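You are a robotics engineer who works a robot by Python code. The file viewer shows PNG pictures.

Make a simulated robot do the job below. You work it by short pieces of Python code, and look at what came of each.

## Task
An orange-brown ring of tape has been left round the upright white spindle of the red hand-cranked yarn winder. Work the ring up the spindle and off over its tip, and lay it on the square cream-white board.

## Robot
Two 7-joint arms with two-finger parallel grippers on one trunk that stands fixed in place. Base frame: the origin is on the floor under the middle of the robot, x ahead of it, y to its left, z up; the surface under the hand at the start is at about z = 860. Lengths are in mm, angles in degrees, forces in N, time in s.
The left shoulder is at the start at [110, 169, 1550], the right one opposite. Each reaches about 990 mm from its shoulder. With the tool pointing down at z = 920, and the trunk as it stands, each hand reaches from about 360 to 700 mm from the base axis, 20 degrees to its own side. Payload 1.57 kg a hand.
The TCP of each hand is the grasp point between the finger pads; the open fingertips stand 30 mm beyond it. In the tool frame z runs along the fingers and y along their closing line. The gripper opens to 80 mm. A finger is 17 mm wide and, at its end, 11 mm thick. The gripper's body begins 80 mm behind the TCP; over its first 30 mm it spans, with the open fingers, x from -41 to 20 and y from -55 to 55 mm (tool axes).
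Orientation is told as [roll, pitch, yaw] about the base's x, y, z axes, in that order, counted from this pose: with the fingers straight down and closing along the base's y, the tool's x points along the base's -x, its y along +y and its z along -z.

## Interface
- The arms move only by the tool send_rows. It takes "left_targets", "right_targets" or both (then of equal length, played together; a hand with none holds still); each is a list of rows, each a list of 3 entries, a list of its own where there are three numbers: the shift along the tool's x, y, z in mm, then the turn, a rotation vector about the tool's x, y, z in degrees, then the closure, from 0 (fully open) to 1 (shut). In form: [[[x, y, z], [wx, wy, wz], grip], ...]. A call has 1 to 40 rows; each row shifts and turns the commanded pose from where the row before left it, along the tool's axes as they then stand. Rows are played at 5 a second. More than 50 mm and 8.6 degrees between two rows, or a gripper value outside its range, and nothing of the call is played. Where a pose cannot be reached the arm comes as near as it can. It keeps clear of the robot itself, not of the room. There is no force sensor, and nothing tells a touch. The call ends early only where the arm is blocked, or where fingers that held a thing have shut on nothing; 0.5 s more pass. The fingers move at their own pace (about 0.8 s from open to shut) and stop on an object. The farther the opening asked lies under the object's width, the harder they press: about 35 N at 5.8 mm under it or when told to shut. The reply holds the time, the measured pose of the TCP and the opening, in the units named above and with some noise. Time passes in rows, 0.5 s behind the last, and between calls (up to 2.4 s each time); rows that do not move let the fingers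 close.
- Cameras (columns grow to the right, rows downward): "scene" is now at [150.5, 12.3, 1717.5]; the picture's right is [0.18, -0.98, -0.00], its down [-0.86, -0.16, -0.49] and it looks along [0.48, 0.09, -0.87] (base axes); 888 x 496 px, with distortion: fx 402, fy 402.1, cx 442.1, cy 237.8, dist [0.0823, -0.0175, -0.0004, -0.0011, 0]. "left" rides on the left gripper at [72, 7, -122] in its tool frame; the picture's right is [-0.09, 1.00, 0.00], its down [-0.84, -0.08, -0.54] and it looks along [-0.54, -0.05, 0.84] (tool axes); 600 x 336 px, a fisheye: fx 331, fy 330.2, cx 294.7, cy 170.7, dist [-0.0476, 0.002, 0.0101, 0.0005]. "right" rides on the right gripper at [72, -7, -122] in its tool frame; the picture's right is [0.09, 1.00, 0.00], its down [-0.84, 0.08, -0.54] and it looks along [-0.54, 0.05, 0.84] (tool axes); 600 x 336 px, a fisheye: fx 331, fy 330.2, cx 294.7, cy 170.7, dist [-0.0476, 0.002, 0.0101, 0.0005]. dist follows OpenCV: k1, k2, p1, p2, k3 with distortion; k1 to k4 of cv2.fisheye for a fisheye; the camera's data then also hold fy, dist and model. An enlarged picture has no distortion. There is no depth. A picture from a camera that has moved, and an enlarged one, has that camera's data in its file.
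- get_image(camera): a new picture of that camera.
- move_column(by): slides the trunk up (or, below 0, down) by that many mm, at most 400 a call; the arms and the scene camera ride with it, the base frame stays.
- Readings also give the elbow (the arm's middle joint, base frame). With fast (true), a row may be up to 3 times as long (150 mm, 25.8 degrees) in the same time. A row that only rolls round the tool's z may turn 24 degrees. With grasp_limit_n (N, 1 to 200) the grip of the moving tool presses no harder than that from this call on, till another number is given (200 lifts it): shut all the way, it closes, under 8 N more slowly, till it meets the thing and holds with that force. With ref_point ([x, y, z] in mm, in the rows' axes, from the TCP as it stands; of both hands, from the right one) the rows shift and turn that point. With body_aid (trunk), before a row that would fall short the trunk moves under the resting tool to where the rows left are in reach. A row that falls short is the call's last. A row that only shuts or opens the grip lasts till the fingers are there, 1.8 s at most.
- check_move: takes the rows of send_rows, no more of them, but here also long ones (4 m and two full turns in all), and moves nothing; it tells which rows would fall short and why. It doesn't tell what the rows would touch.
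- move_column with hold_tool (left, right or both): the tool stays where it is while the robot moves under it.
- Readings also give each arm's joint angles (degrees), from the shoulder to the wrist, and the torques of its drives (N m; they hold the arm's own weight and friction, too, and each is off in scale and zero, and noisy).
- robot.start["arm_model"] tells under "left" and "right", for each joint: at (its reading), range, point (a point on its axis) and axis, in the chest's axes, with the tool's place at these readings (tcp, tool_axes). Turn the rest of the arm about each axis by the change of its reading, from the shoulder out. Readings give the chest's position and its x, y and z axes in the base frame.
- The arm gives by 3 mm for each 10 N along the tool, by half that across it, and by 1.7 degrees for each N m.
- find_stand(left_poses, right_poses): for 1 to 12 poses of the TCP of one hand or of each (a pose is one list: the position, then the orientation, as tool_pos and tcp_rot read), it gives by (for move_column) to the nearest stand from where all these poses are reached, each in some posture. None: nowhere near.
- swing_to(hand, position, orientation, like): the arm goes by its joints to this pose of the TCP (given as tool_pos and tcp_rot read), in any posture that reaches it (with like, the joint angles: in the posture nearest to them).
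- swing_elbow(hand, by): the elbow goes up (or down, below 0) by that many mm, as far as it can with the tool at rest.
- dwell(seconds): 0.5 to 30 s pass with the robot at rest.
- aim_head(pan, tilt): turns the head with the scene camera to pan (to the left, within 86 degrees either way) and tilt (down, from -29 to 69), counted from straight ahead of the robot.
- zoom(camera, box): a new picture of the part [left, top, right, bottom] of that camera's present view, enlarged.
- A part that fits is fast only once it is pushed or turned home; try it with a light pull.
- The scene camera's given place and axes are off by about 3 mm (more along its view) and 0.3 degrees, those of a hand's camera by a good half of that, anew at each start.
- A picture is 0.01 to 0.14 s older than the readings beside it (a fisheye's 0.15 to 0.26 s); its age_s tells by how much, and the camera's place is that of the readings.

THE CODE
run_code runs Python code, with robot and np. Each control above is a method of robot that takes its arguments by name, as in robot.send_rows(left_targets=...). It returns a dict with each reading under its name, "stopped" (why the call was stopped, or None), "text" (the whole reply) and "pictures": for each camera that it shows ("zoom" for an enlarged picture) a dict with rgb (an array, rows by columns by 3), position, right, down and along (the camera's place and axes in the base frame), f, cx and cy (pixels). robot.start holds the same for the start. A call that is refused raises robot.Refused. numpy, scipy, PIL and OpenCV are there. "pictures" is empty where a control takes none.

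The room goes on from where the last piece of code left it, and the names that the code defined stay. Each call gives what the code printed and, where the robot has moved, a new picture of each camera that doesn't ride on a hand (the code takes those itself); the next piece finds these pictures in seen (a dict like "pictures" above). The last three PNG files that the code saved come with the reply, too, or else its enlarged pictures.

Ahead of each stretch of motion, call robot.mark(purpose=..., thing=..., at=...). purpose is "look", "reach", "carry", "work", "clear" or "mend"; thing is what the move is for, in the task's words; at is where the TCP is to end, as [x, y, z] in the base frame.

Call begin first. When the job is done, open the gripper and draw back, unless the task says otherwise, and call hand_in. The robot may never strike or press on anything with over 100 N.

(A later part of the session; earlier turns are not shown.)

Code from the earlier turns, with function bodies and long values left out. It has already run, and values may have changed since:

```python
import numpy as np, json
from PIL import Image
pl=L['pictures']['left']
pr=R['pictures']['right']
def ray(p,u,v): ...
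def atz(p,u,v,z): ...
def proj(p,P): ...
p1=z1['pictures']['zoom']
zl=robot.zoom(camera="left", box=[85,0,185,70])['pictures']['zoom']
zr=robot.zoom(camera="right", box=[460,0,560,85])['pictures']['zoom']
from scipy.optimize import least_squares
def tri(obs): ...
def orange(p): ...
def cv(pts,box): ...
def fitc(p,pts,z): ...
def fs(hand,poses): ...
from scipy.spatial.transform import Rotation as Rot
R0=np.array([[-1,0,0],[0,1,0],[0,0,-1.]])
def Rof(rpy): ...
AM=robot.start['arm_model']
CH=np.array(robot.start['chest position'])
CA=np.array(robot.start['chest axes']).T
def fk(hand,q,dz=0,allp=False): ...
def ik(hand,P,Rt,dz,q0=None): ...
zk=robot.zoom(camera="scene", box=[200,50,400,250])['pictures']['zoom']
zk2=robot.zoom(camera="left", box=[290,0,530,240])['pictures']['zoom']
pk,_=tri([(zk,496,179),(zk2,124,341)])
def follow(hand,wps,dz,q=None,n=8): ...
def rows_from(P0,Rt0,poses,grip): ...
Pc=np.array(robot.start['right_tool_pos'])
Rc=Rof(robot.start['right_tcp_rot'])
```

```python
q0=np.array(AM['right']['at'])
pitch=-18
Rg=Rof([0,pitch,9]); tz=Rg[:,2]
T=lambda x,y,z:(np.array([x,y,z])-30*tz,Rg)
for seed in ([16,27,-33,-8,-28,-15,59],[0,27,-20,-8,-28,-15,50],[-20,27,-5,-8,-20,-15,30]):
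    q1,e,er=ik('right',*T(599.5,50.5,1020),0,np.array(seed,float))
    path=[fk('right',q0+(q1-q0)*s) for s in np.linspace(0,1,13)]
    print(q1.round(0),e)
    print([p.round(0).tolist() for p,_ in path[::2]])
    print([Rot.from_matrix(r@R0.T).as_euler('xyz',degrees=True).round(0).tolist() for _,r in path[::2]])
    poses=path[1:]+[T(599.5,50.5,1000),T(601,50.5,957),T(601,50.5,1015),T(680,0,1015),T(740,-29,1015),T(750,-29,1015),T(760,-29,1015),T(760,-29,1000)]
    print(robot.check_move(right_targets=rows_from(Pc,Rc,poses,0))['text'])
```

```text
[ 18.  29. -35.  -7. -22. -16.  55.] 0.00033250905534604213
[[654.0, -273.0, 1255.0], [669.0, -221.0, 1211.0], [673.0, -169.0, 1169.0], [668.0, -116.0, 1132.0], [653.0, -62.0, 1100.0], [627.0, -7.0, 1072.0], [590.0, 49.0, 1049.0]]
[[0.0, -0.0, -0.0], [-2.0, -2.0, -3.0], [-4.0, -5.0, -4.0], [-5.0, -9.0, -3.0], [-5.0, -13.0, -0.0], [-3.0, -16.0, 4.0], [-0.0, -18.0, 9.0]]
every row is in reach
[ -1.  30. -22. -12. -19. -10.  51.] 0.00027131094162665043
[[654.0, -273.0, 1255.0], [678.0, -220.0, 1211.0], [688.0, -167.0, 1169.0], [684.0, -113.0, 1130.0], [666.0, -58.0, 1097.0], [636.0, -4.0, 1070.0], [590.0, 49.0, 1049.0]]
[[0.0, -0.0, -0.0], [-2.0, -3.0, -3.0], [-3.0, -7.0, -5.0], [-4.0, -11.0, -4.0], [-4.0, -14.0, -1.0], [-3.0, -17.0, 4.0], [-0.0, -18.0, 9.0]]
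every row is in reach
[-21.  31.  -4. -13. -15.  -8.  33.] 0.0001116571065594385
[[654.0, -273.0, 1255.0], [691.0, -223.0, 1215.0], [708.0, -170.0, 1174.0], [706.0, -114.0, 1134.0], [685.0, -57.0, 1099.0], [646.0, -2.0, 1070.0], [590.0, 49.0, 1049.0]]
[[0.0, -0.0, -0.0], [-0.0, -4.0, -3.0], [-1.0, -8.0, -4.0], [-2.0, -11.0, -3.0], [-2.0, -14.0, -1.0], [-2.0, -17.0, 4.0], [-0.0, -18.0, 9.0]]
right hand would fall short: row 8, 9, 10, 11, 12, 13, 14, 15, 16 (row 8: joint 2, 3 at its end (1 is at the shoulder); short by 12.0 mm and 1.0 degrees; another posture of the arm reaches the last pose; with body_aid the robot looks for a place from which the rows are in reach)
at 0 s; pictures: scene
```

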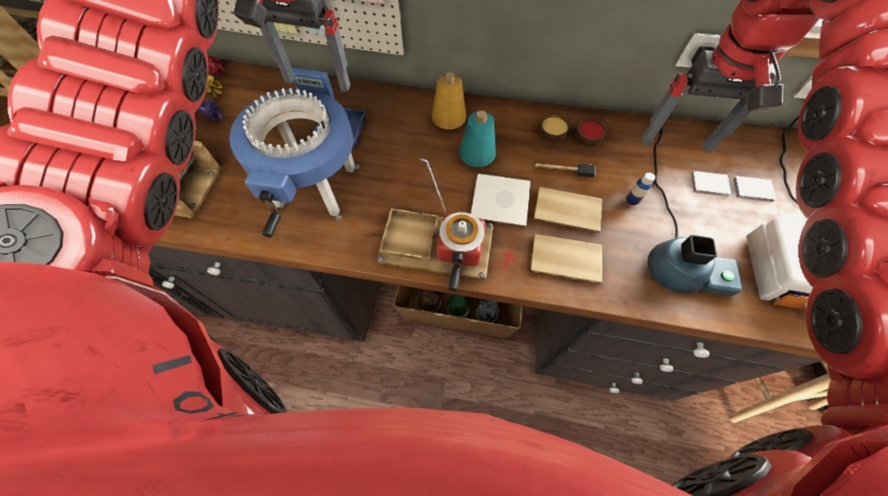

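```python
q1,e,er=ik('right',*T(599.5,50.5,1020),0,np.array([16,27,-33,-8,-28,-15,59.]))
off=Pc-fk('right',q0)[0]
N=16
tt=np.linspace(0,1,N+1)[1:]; ss=0.5-0.5*np.cos(np.pi*tt)
path=[]
for t,s in zip(tt,ss):
    p,r=fk('right',q0+(q1-q0)*s)
    w=np.clip((t-0.7)/0.3,0,1); w=w*w*(3-2*w)
    path.append((p+off*(1-s)+np.array([0,0,-22*w]),r))
path[-1]=T(599.5,50.5,998)
rows=rows_from(Pc,Rc,path,0)
print([round(np.linalg.norm(r[0])) for r in rows])
chk=robot.check_move(right_targets=rows_from(Pc,Rc,path+[T(601,50.5,957),T(601,50.5,1015),T(680,0,1015),T(758,-29,1015),T(760,-29,1000)],0))['text']; print(chk)
if 'every row is in reach' in chk:
    robot.mark(purpose="reach",thing="orange-brown ring of tape",at=path[-1][0].round(1).tolist())
    r=robot.send_rows(right_targets=rows); print(r['text'])
    Pc,Rc=path[-1]; print(Pc)
    g=robot.get_image(camera="right"); h1=g['pictures']['right']
    Image.fromarray(h1['rgb']).resize((1200,672),Image.LANCZOS).save('r1.png')
```

```text
[4, 12, 19, 26, 31, 34, 37, 38, 38, 37, 35, 32, 28, 23, 15, 5]
every row is in reach
t: 4.7
left_tool_pos: [645.8, 308.9, 1295.7]
left_tcp_rot: [-0.1, 0.1, 0.1]
left_gripper_width: 80.2
left_joint angles: [58.5, 37.4, -27.3, 4.0, 20.4, -39.2, 3.7]
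left_joint torques: [-0.18, 10.37, 3.22, 3.46, 0.05, 0.05, 0.01]
left_elbow: [451.9, 319.8, 1516.9]
right_tool_pos: [587.8, 49.6, 1027.5]
right_tcp_rot: [-0.1, -18.0, 9.0]
right_gripper_width: 80.0
right_joint angles: [-4.5, 8.9, -28.5, 22.5, -55.7, -32.9, -4.1]
right_joint torques: [-0.5, 11.31, -4.33, 1.63, -0.02, 0.16, -0.1]
right_elbow: [318.2, 18.6, 1225.1]
right joints allow a turn about the tool's z of: [170.0, -200.0]
trunk travel left (down, up): [-863.0, 27.0]
chest position: [4.6, 1.8, 1465.6]
chest axes: [[1.0, 0.0, -0.0028], [0.0, 1.0, -0.0011], [0.0028, 0.0011, 1.0]]
head pan, tilt: [10.6, 60.6]
[ 590.34362553   49.04977275 1026.53169549]
at 5 s; pictures: scene, r1.png
```

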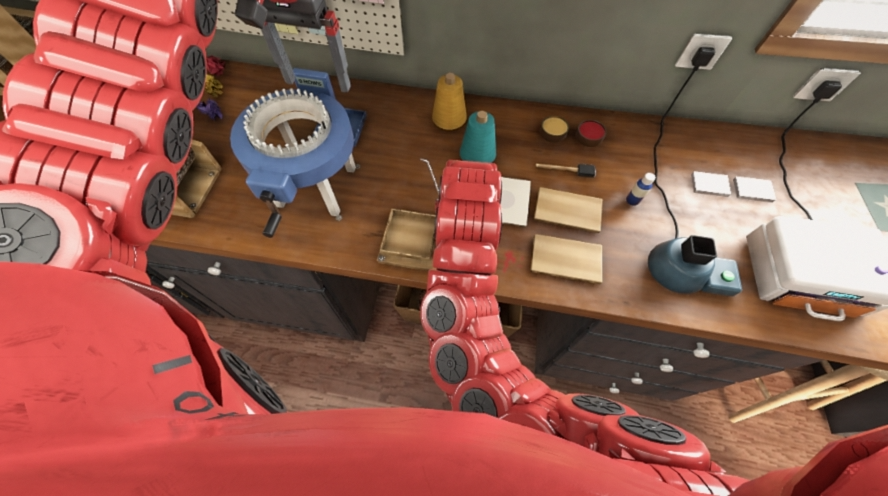

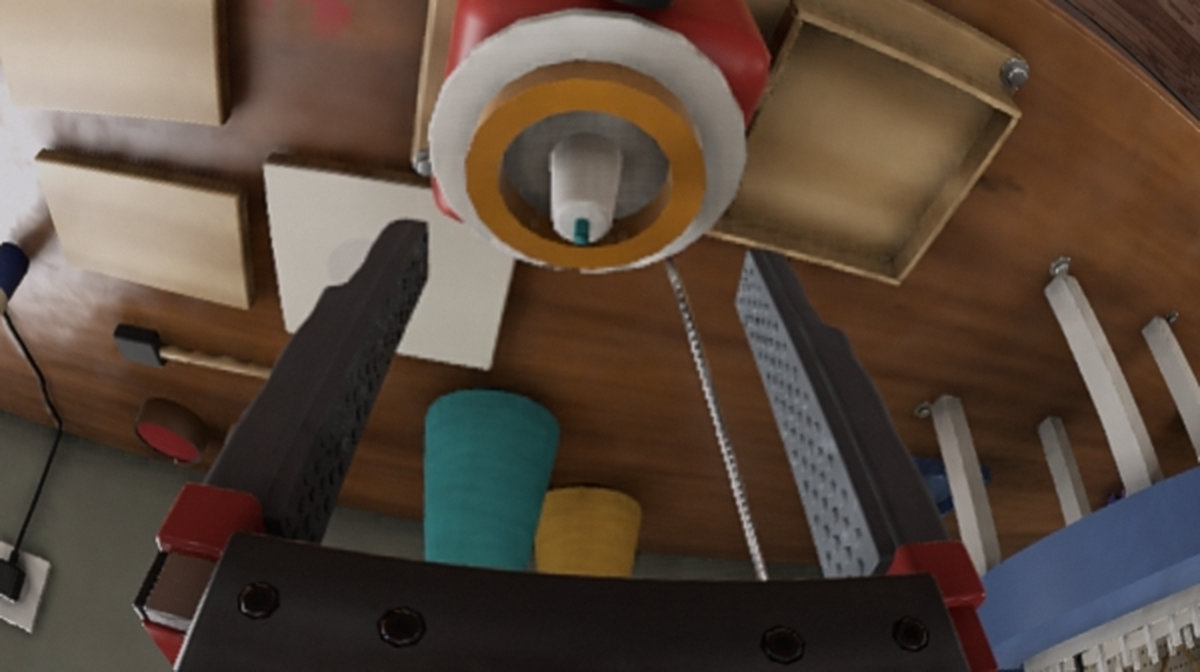

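```python
g=robot.zoom(camera="right", box=[185,0,405,180]); h2=g['pictures']['zoom']; print(g['text'])
print({a:(b if a!='rgb' else b.shape) for a,b in h2.items()})
Image.fromarray(h2['rgb']).resize((1500,1500),Image.LANCZOS).save('h2.png')
```

```text
2.32 times; it has an f, cx and cy of its own
{'position': array([ 485. ,   25.1, 1121.5]), 'right': array([-0.2371,  0.971 , -0.0313]), 'down': array([0.608 , 0.1734, 0.7748]), 'along': array([ 0.7577,  0.1647, -0.6314]), 'f': 767.9, 'cx': 298.9, 'cy': 521.8, 'age_s': 0.21, 'rgb': (600, 600, 3)}
at 5 s; pictures: h2.png
```

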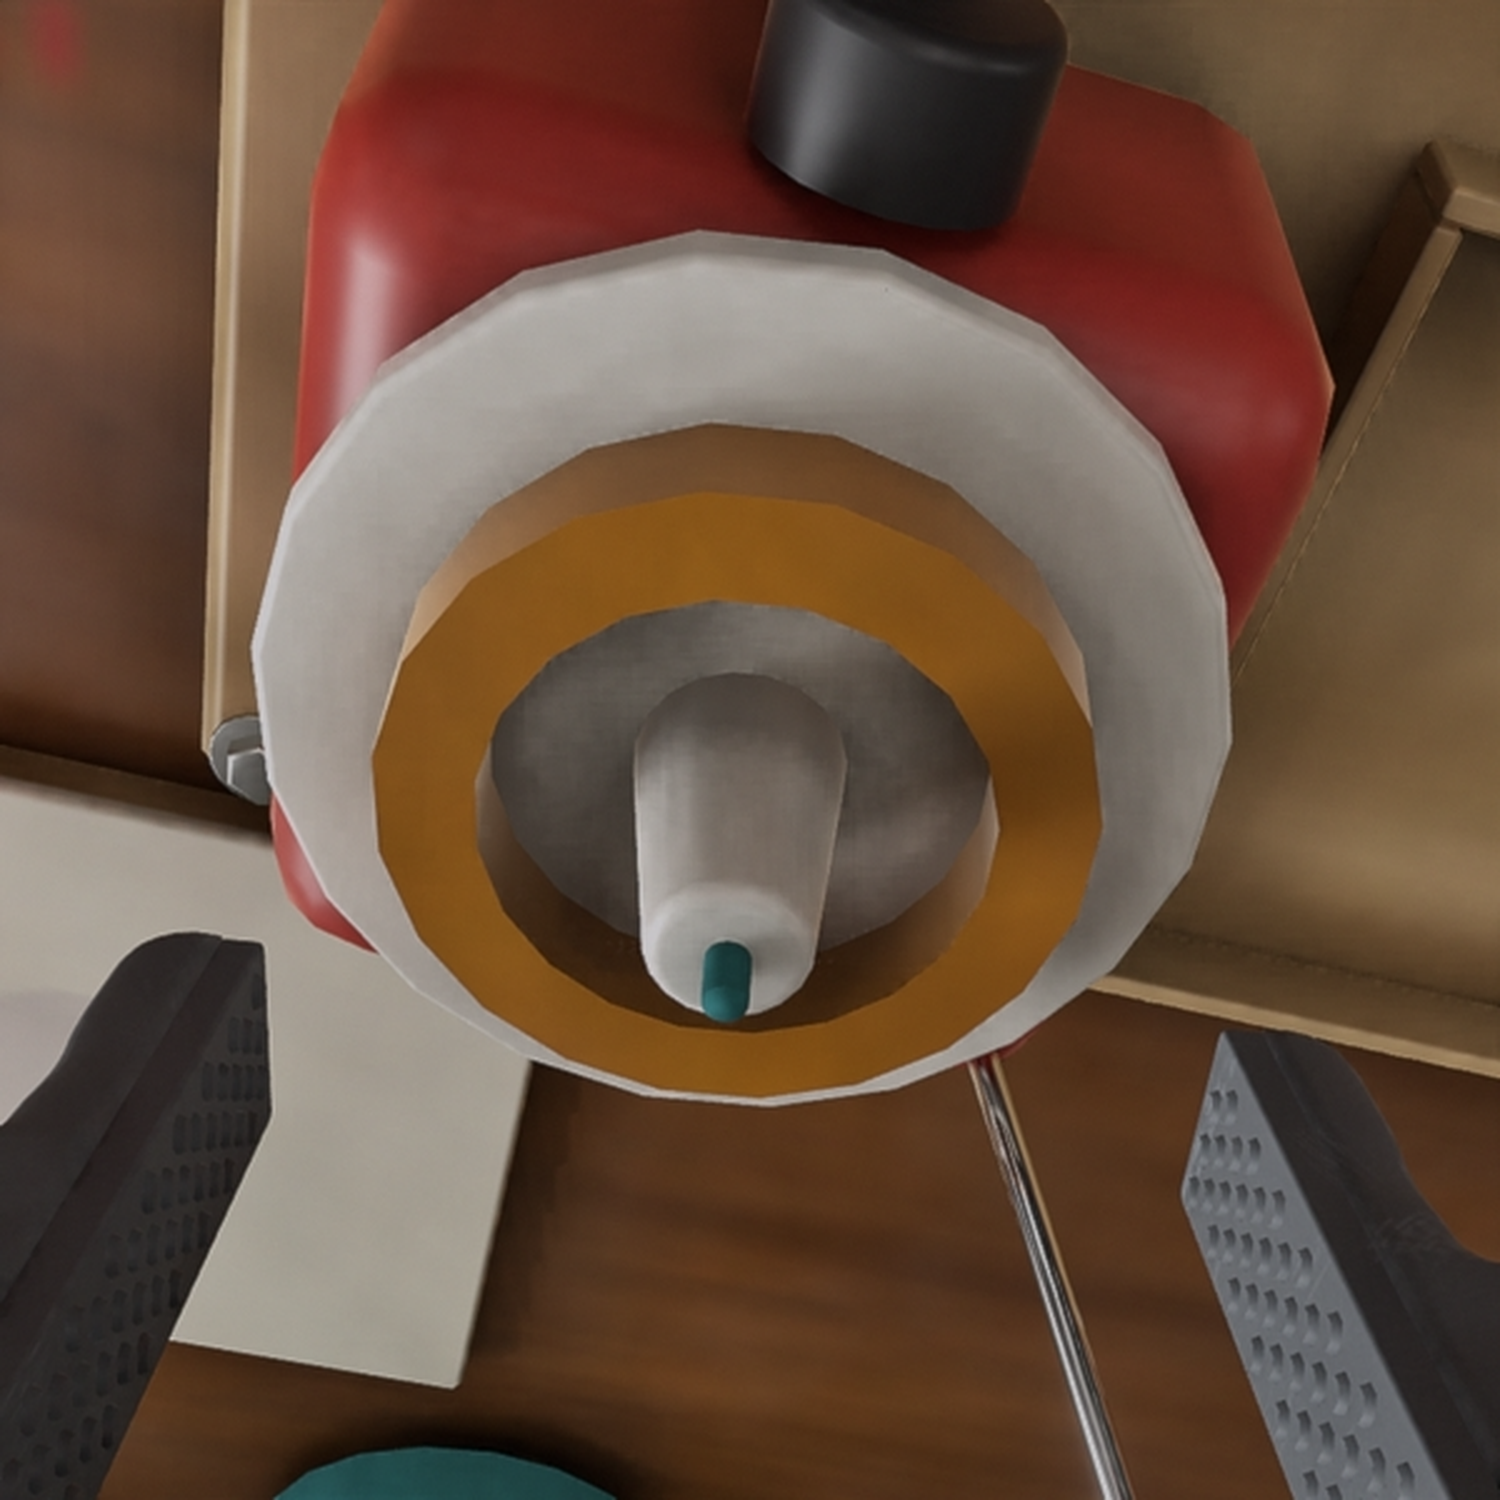

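```python
c25=lambda pts:[((u+.5)/2.5-.5,(v+.5)/2.5-.5) for u,v in pts]
o2=c25([(700,492),(832,503),(950,553),(1040,631),(1093,725),(1102,826),(1076,919),(1018,997),(940,1054),(849,1086),(752,1097),(653,1086),(560,1054),(477,1003),(415,932),(379,847),(373,754),(402,660),(471,580),(576,520)])
b2=c25([(488,507),(590,450),(710,423),(835,435),(947,484),(1032,561)])
for z in (961,963,965,967): print('top',z,fitc(h2,o2,z))
for z in (950,952,954,956):
    P=np.array([atz(h2,u,v,z)[:2] for u,v in b2]); Q=np.array([atz(h2,u,v,965)[:2] for u,v in [o2[i] for i in (18,19,0,1,2,3)]])
    print('bot',z,(P-Q).mean(0).round(2))
st=robot.get_image(camera='right'); print(st.keys())
Pm=np.array(r['right_tool_pos']);Rm=Rof(r['right_tcp_rot'])
print('cam in tool',Rm.T@(h2['position']-Pm))
for (u,v),y in zip(c25([(264,944),(271,1110),(1224,1032),(1181,1194)]),(-40,-40,40,40)):
    o,d=ray(h2,u,v); o=Rm.T@(o-Pm); d=Rm.T@d
    X=o+d*(y-o[1])/d[1]; Y=o+d*(30-o[2])/d[2]; print('finger corner',X.round(1),Y.round(1),(Pm+Rm@Y).round(1))
print('tip',tri([(h2,*c25([(725,1000)])[0]),(zl,236,322),(zr,316,361)]))
print('tip',tri([(h2,*c25([(725,1000)])[0]),(zr,316,361)]))
print('board FL',tri([(h2,*c25([(457,1387)])[0]),(pl,335/2,275/2),(pr,902/2,296/2)]))
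print('board NR',tri([(h1,264/2,164/2),(zl,157,541),(pr,801/2,131/2)]))
```

```text
top 961 (array([604.7,  48. ,  37. ]), 0.14)
top 963 (array([603.2,  47.7,  36.5]), 0.14)
top 965 (array([601.7,  47.4,  36. ]), 0.14)
top 967 (array([600.2,  47.1,  35.6]), 0.13)
bot 950 [1.44 0.48]
bot 952 [0.42 0.27]
bot 954 [-0.6   0.06]
bot 956 [-1.63 -0.14]
dict_keys(['stopped', 'text', 'taken', 'pictures'])
cam in tool [  71.16238      -8.32974836 -121.94515556]
finger corner [ 12.6 -40.   13.7] [  5.6 -43.8  30. ] [598.5   6.9 997.3]
finger corner [ -1.1 -40.   13.2] [-10.  -43.9  30. ] [ 613.2    9.1 1002.1]
finger corner [ 2.5 40.  35.4] [ 4.9 38.4 30. ] [586.4  88.2 997.4]
finger corner [-14.8  40.   36.5] [-11.3  38.   30. ] [ 601.6   90.2 1002.4]
tip (array([599.8,  48.7, 990.5]), [1.9, 2.3, 1.7])
tip (array([600.5,  47.6, 991.7]), [1.2, 1.2])
board FL (array([827.4,  37. , 873.4]), [1.5, 1.8, 1.6])
board NR (array([ 690.1, -100.3,  872.7]), [1.1, 2.4, 1.8])
at 5 s; pictures: none, as the robot has not moved
```

```python
fw=np.array([np.cos(np.radians(9)),np.sin(np.radians(9)),0]); lf=np.array([-fw[1],fw[0],0]); up=np.array([0,0,1.])
dxy=3*fw-1.4*lf
path=[(Pc+dxy*a-up*b,Rg) for a,b in ((.4,6),(.8,17),(1,28),(1,36),(1,40.5),(1,42))]
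robot.mark(purpose="reach",thing="orange-brown ring of tape",at=path[-1][0].round(1).tolist())
r=robot.send_rows(right_targets=rows_from(Pc,Rc,path,0)); Pc,Rc=path[-1]
print(r['stopped'],r['right_tool_pos'],r['right_tcp_rot'],r['right_joint angles'],r['right_joint torques'],Pc)
h3=robot.zoom(camera="right", box=[185,20,405,200])['pictures']['zoom']
Image.fromarray(h3['rgb']).resize((1500,1500),Image.LANCZOS).save('h3.png')
```

```text
None [590.7, 47.8, 987.4] [-0.2, -18.0, 8.9] [-1.2, 8.0, -27.5, 20.7, -52.3, -30.6, -1.4] [-0.2, 11.42, -4.38, 1.95, 0.04, 0.26, -0.11] [593.5256988   48.13631247 984.53169549]
at 6 s; pictures: scene, h3.png
```

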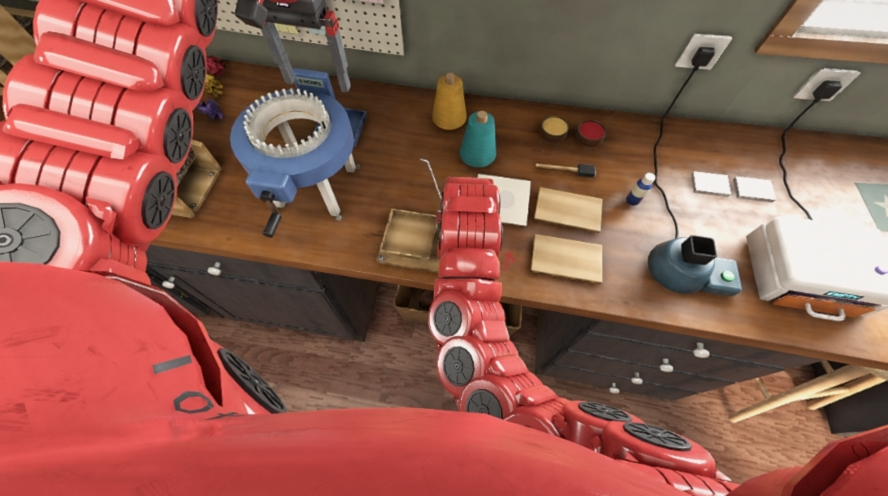

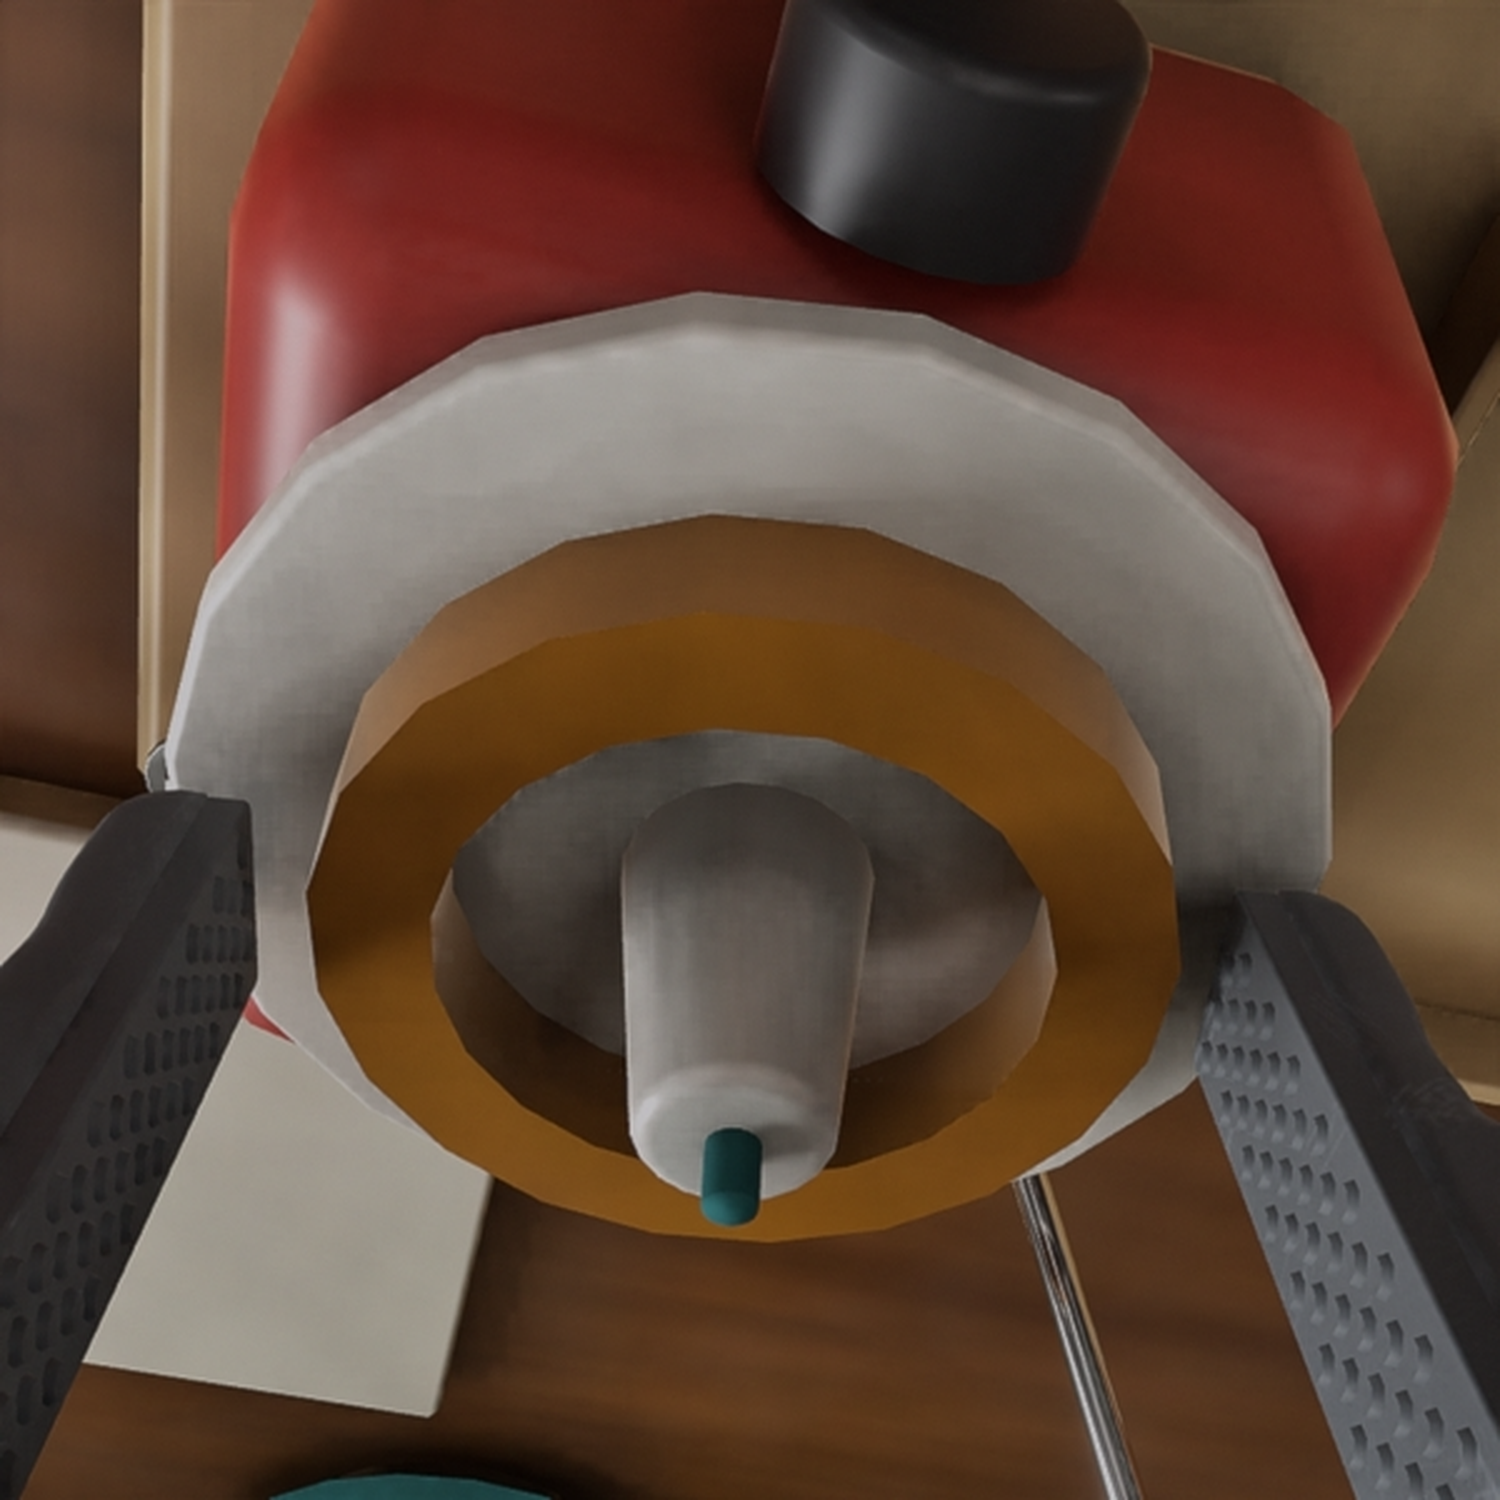

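```python
o3=c25([(704,611),(868,627),(1010,686),(1116,771),(1172,871),(1179,970),(1149,1062),(1086,1136),(997,1196),(884,1230),(770,1242),(655,1234),(541,1202),(442,1150),(367,1078),(318,991),(306,895),(340,794),(422,704),(549,640)])
for z in (963,965,967): print('top',z,fitc(h3,o3,z))
print(h3['position'])
Rm=Rof(r['right_tcp_rot']); Pm=h3['position']-Rm@np.array([72,-7,-122.]); print(Pm)
for (u,v) in c25([(250,802),(257,974),(1238,890),(1195,1062)]):
    o,d=ray(h3,u,v); o=Rm.T@(o-Pm); d=Rm.T@d
    Y=o+d*(30-o[2])/d[2]; print('finger corner',Y.round(1),(Pm+Rm@Y).round(1))
print('tip',tri([(h3,*c25([(730,1201)])[0]),(h2,*c25([(725,1000)])[0])]))
print('v',tri([(h3,*o3[0]),(h2,*o2[0])]),tri([(h3,*c25([(712,514)])[0]),(h2,*b2[2])]))
robot.mark(purpose="reach",thing="orange-brown ring of tape",at=Pc.round(1).tolist())
r=robot.send_rows(right_targets=[[[0,0,0],[0,0,0],1.0]],grasp_limit_n=15); print(r['stopped'],r['right_tool_pos'],r['right_gripper_width'])
h4=robot.zoom(camera="right", box=[185,20,405,200])['pictures']['zoom']
Image.fromarray(h4['rgb']).resize((1500,1500),Image.LANCZOS).save('h4.png')
```

```text
top 963 (array([602.5,  49.4,  36.6]), 0.17)
top 965 (array([600.5,  49. ,  36. ]), 0.17)
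top 967 (array([598.5,  48.5,  35.3]), 0.17)
[ 485.9   24.9 1080.8]
[589.78791912  47.82262952 986.99779685]
finger corner [  6.3 -41.8  30. ] [599.5   6.9 956.7]
finger corner [ -9.5 -41.9  30. ] [614.3   9.1 961.5]
finger corner [ 6.  40.4 30. ] [587.1  88.2 956.5]
finger corner [-10.7  40.4  30. ] [602.8  90.6 961.6]
tip (array([604.9,  48.7, 985. ]), [0.9, 0.9])
v (array([570.1,  37.4, 959.6]), [1.0, 1.0]) (array([569.9,  37.6, 947.5]), [0.9, 0.9])
None [591.2, 48.2, 987.4] 70.9
at 8 s; pictures: scene, h4.png
```

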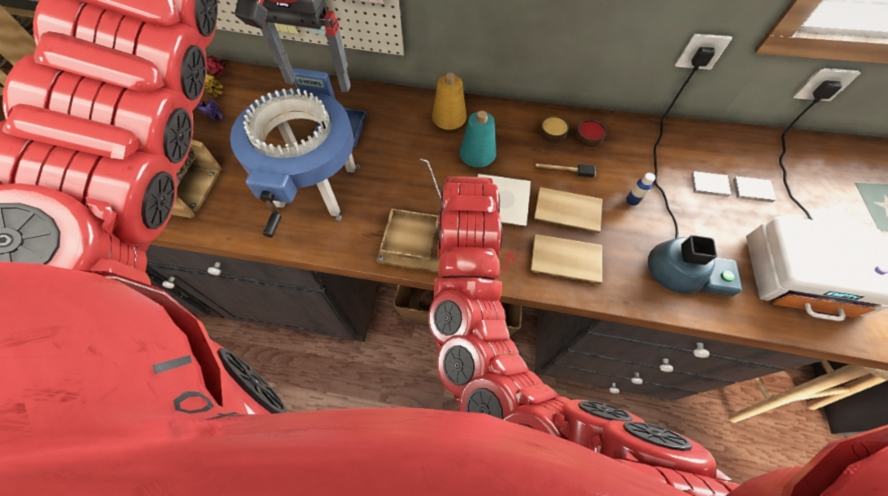

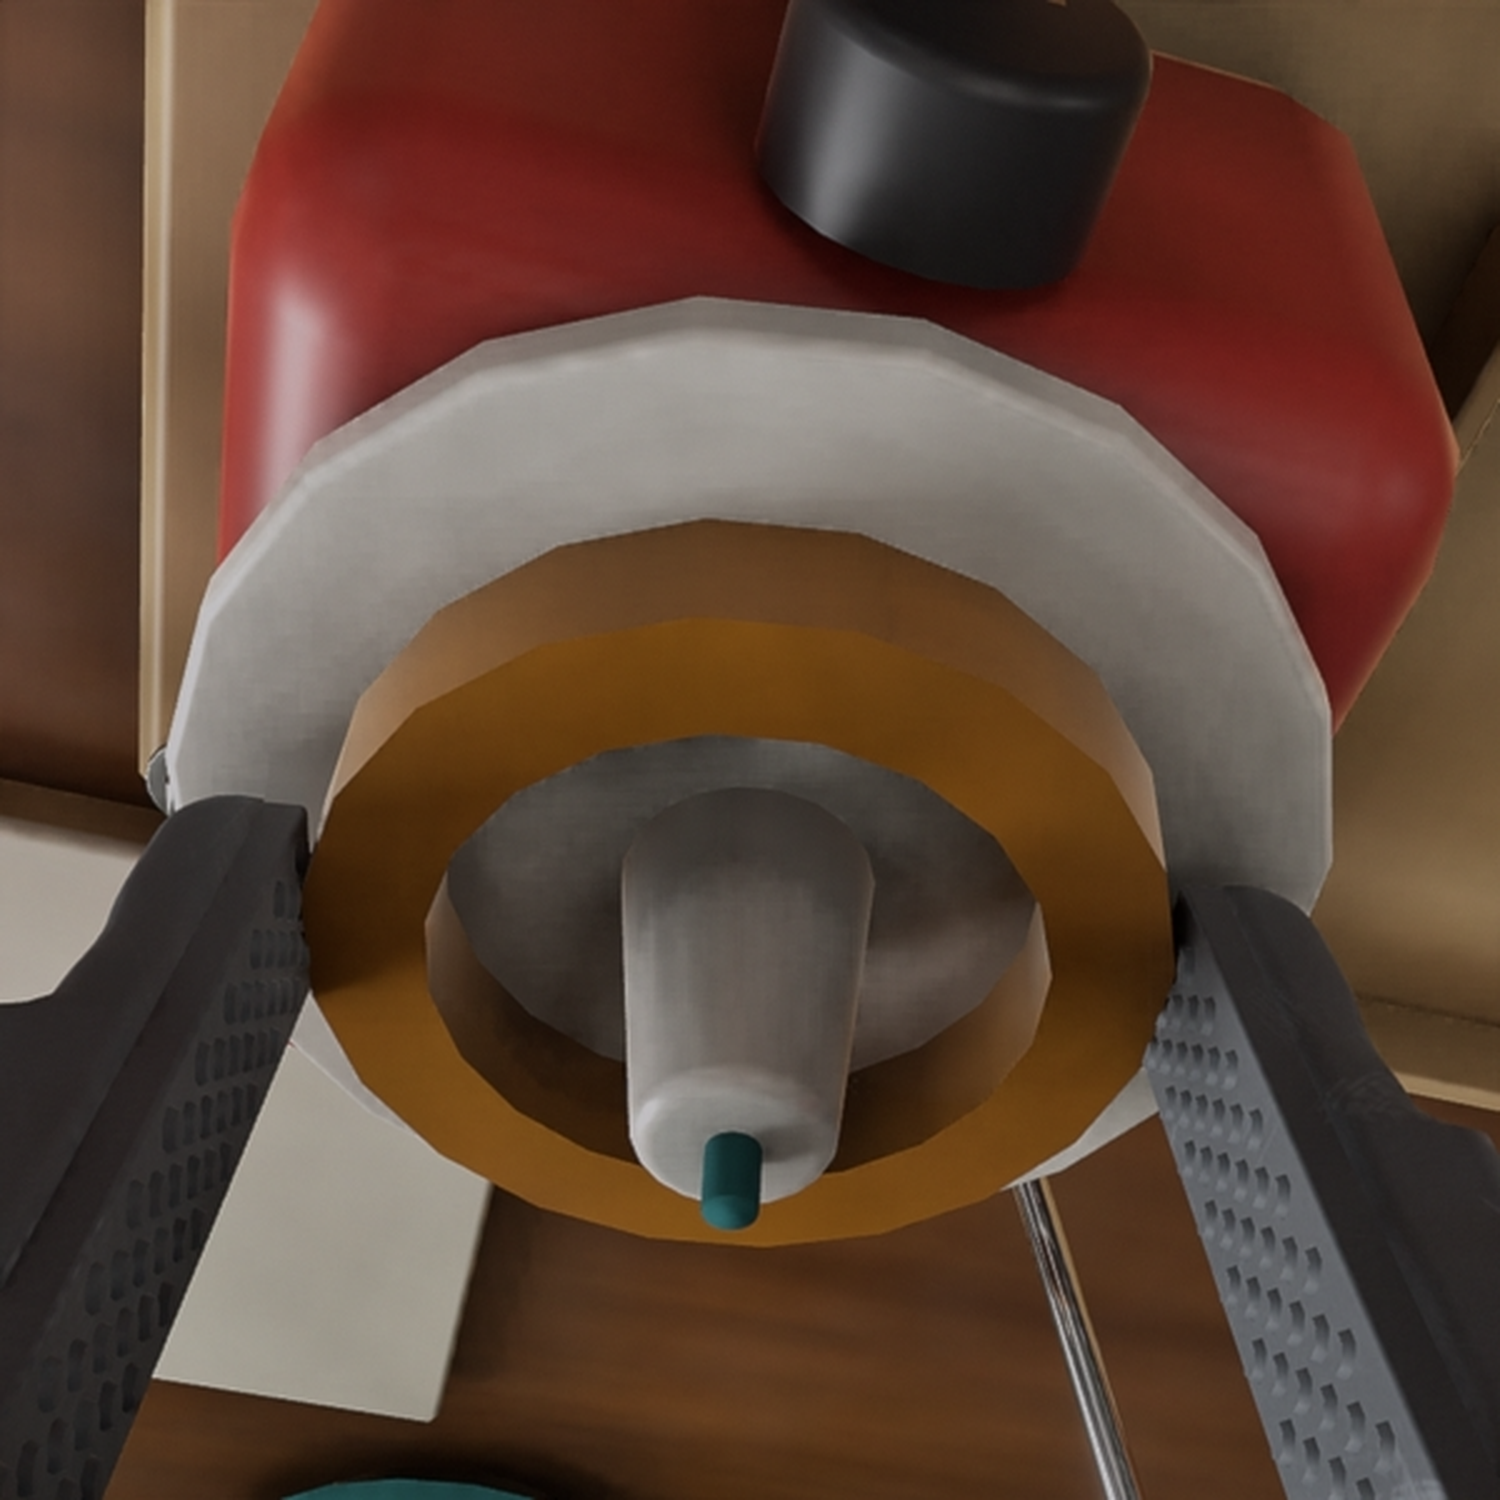

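```python
Pgrasp=Pc.copy(); Pgrasp_m=np.array(r['right_tool_pos'])
path=[(Pc+up*b,Rg) for b in (3,10,20,32,44,53,58)]
Pb=Pgrasp+np.array([758-600.5,-31-48.5,45])
chk=robot.check_move(right_targets=rows_from(Pc,Rc,path,1))['text']; print(chk)
print(robot.check_move(right_targets=rows_from(Pc,Rc,path+[(Pgrasp+[80,-50,58],Rg),(Pb,Rg),(Pb-10*up,Rg),(Pb-20*up,Rg),(Pb-30*up,Rg)],1))['text'])
if 'every row is in reach' in chk:
    robot.mark(purpose="work",thing="orange-brown ring of tape, up the spindle and off over its tip",at=path[-1][0].round(1).tolist())
    r=robot.send_rows(right_targets=rows_from(Pc,Rc,path,1)); Pc,Rc=path[-1]
    print(r['stopped'],r['right_tool_pos'],r['right_tcp_rot'],r['right_gripper_width'],r['right_joint angles'],r['right_elbow'],Pc)
    h5=robot.zoom(camera="right", box=[185,20,405,200])['pictures']['zoom']
    Image.fromarray(h5['rgb']).resize((1500,1500),Image.LANCZOS).save('h5.png')
```

```text
every row is in reach
every row is in reach
None [588.4, 49.2, 1044.9] [-0.4, -17.7, 8.9] 70.9 [-6.2, 9.7, -28.0, 23.1, -55.9, -34.2, -4.6] [322.6, 23.6, 1235.6] [ 593.5256988    48.13631247 1042.53169549]
at 10 s; pictures: scene, h5.png
```

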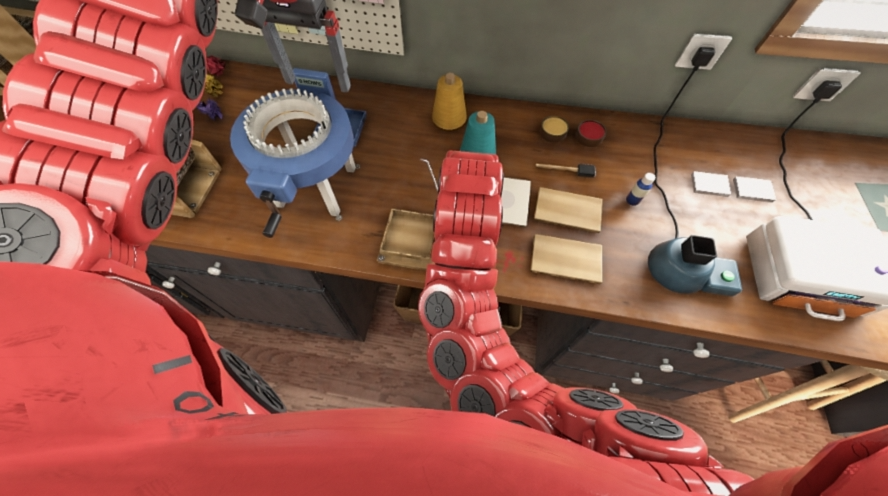

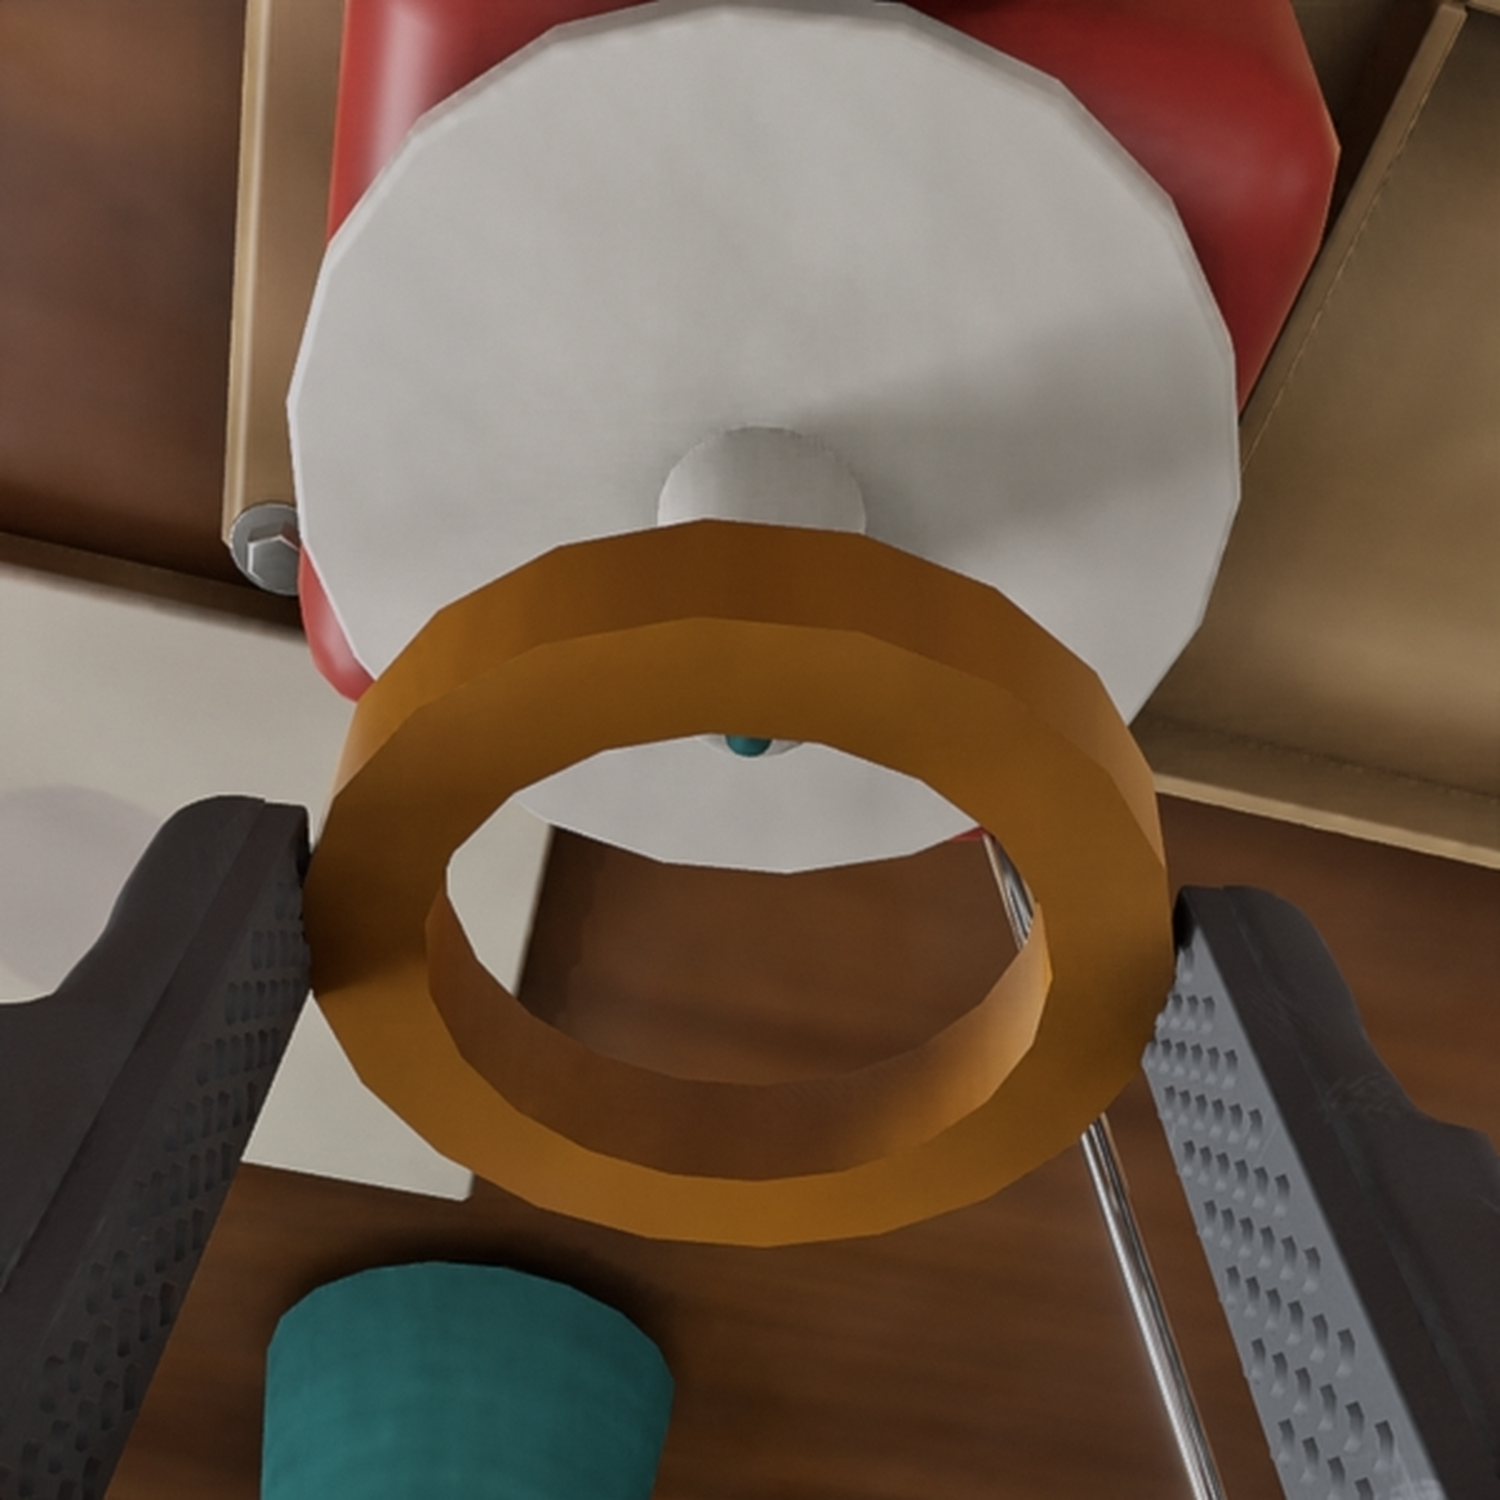

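```python
Pe=Pgrasp+np.array([758-600.5,-31-48.5,42])
N=10; tt=np.linspace(0,1,N+1)[1:]; ss=0.5-0.5*np.cos(np.pi*tt)
ctrl=Pc+np.array([65,-58,0])
path=[((1-s)**2*Pc+2*s*(1-s)*ctrl+s*s*Pe,Rg) for s in ss]
print(robot.check_move(right_targets=rows_from(Pc,Rc,path+[(Pe-up*k,Rg) for k in range(10,130,10)],1))['text'])
chk=robot.check_move(right_targets=rows_from(Pc,Rc,path,1))['text']; print(chk)
if 'every row is in reach' in chk:
    robot.mark(purpose="carry",thing="orange-brown ring of tape to the square cream-white board",at=[*Pe[:2].round(1).tolist(),905.0])
    r=robot.send_rows(right_targets=rows_from(Pc,Rc,path,1)); Pc,Rc=path[-1]
    print(r['text'],Pc)
    h6=robot.get_image(camera="right")['pictures']['right']
    Image.fromarray(h6['rgb']).resize((1200,672),Image.LANCZOS).save('h6.png')
    h7=robot.zoom(camera="right", box=[165,0,425,200])['pictures']['zoom']
    Image.fromarray(h7['rgb']).resize((1500,1500),Image.LANCZOS).save('h7.png')
```

```text
right hand would fall short: row 19, 20, 21, 22 (row 19: the arm can't take that pose from this posture; short by 11.0 mm and 0.0 degrees; the last pose is in reach with the trunk moved by -50.0 mm; with body_aid the robot looks for a place from which the rows are in reach)
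every row is in reach
t: 12.3
left_tool_pos: [645.9, 308.7, 1295.8]
left_tcp_rot: [-0.1, 0.0, 0.1]
left_gripper_width: 80.2
left_joint angles: [58.8, 37.4, -27.4, 4.1, 20.4, -39.3, 3.8]
left_joint torques: [-0.7, 10.38, 3.55, 3.38, 0.0, -0.01, -0.05]
left_elbow: [451.9, 319.8, 1516.9]
right_tool_pos: [748.9, -31.9, 1029.4]
right_tcp_rot: [0.0, -18.1, 9.2]
right_gripper_width: 70.9
right_joint angles: [15.0, 22.6, -18.8, 5.5, -16.7, -25.3, 10.6]
right_joint torques: [-0.69, 16.09, -2.11, 4.37, -0.16, 0.22, -0.05]
right_elbow: [485.6, -107.1, 1292.5]
right joints allow a turn about the tool's z of: [180.0, -180.0]
trunk travel left (down, up): [-863.0, 27.0]
chest position: [5.3, 1.1, 1464.7]
chest axes: [[1.0, 0.0, -0.0034], [0.0, 1.0, -0.0008], [0.0034, 0.0008, 1.0]]
head pan, tilt: [10.6, 60.6] [ 751.0256988   -31.36368753 1026.53169549]
at 12 s; pictures: scene, h6.png, h7.png
```

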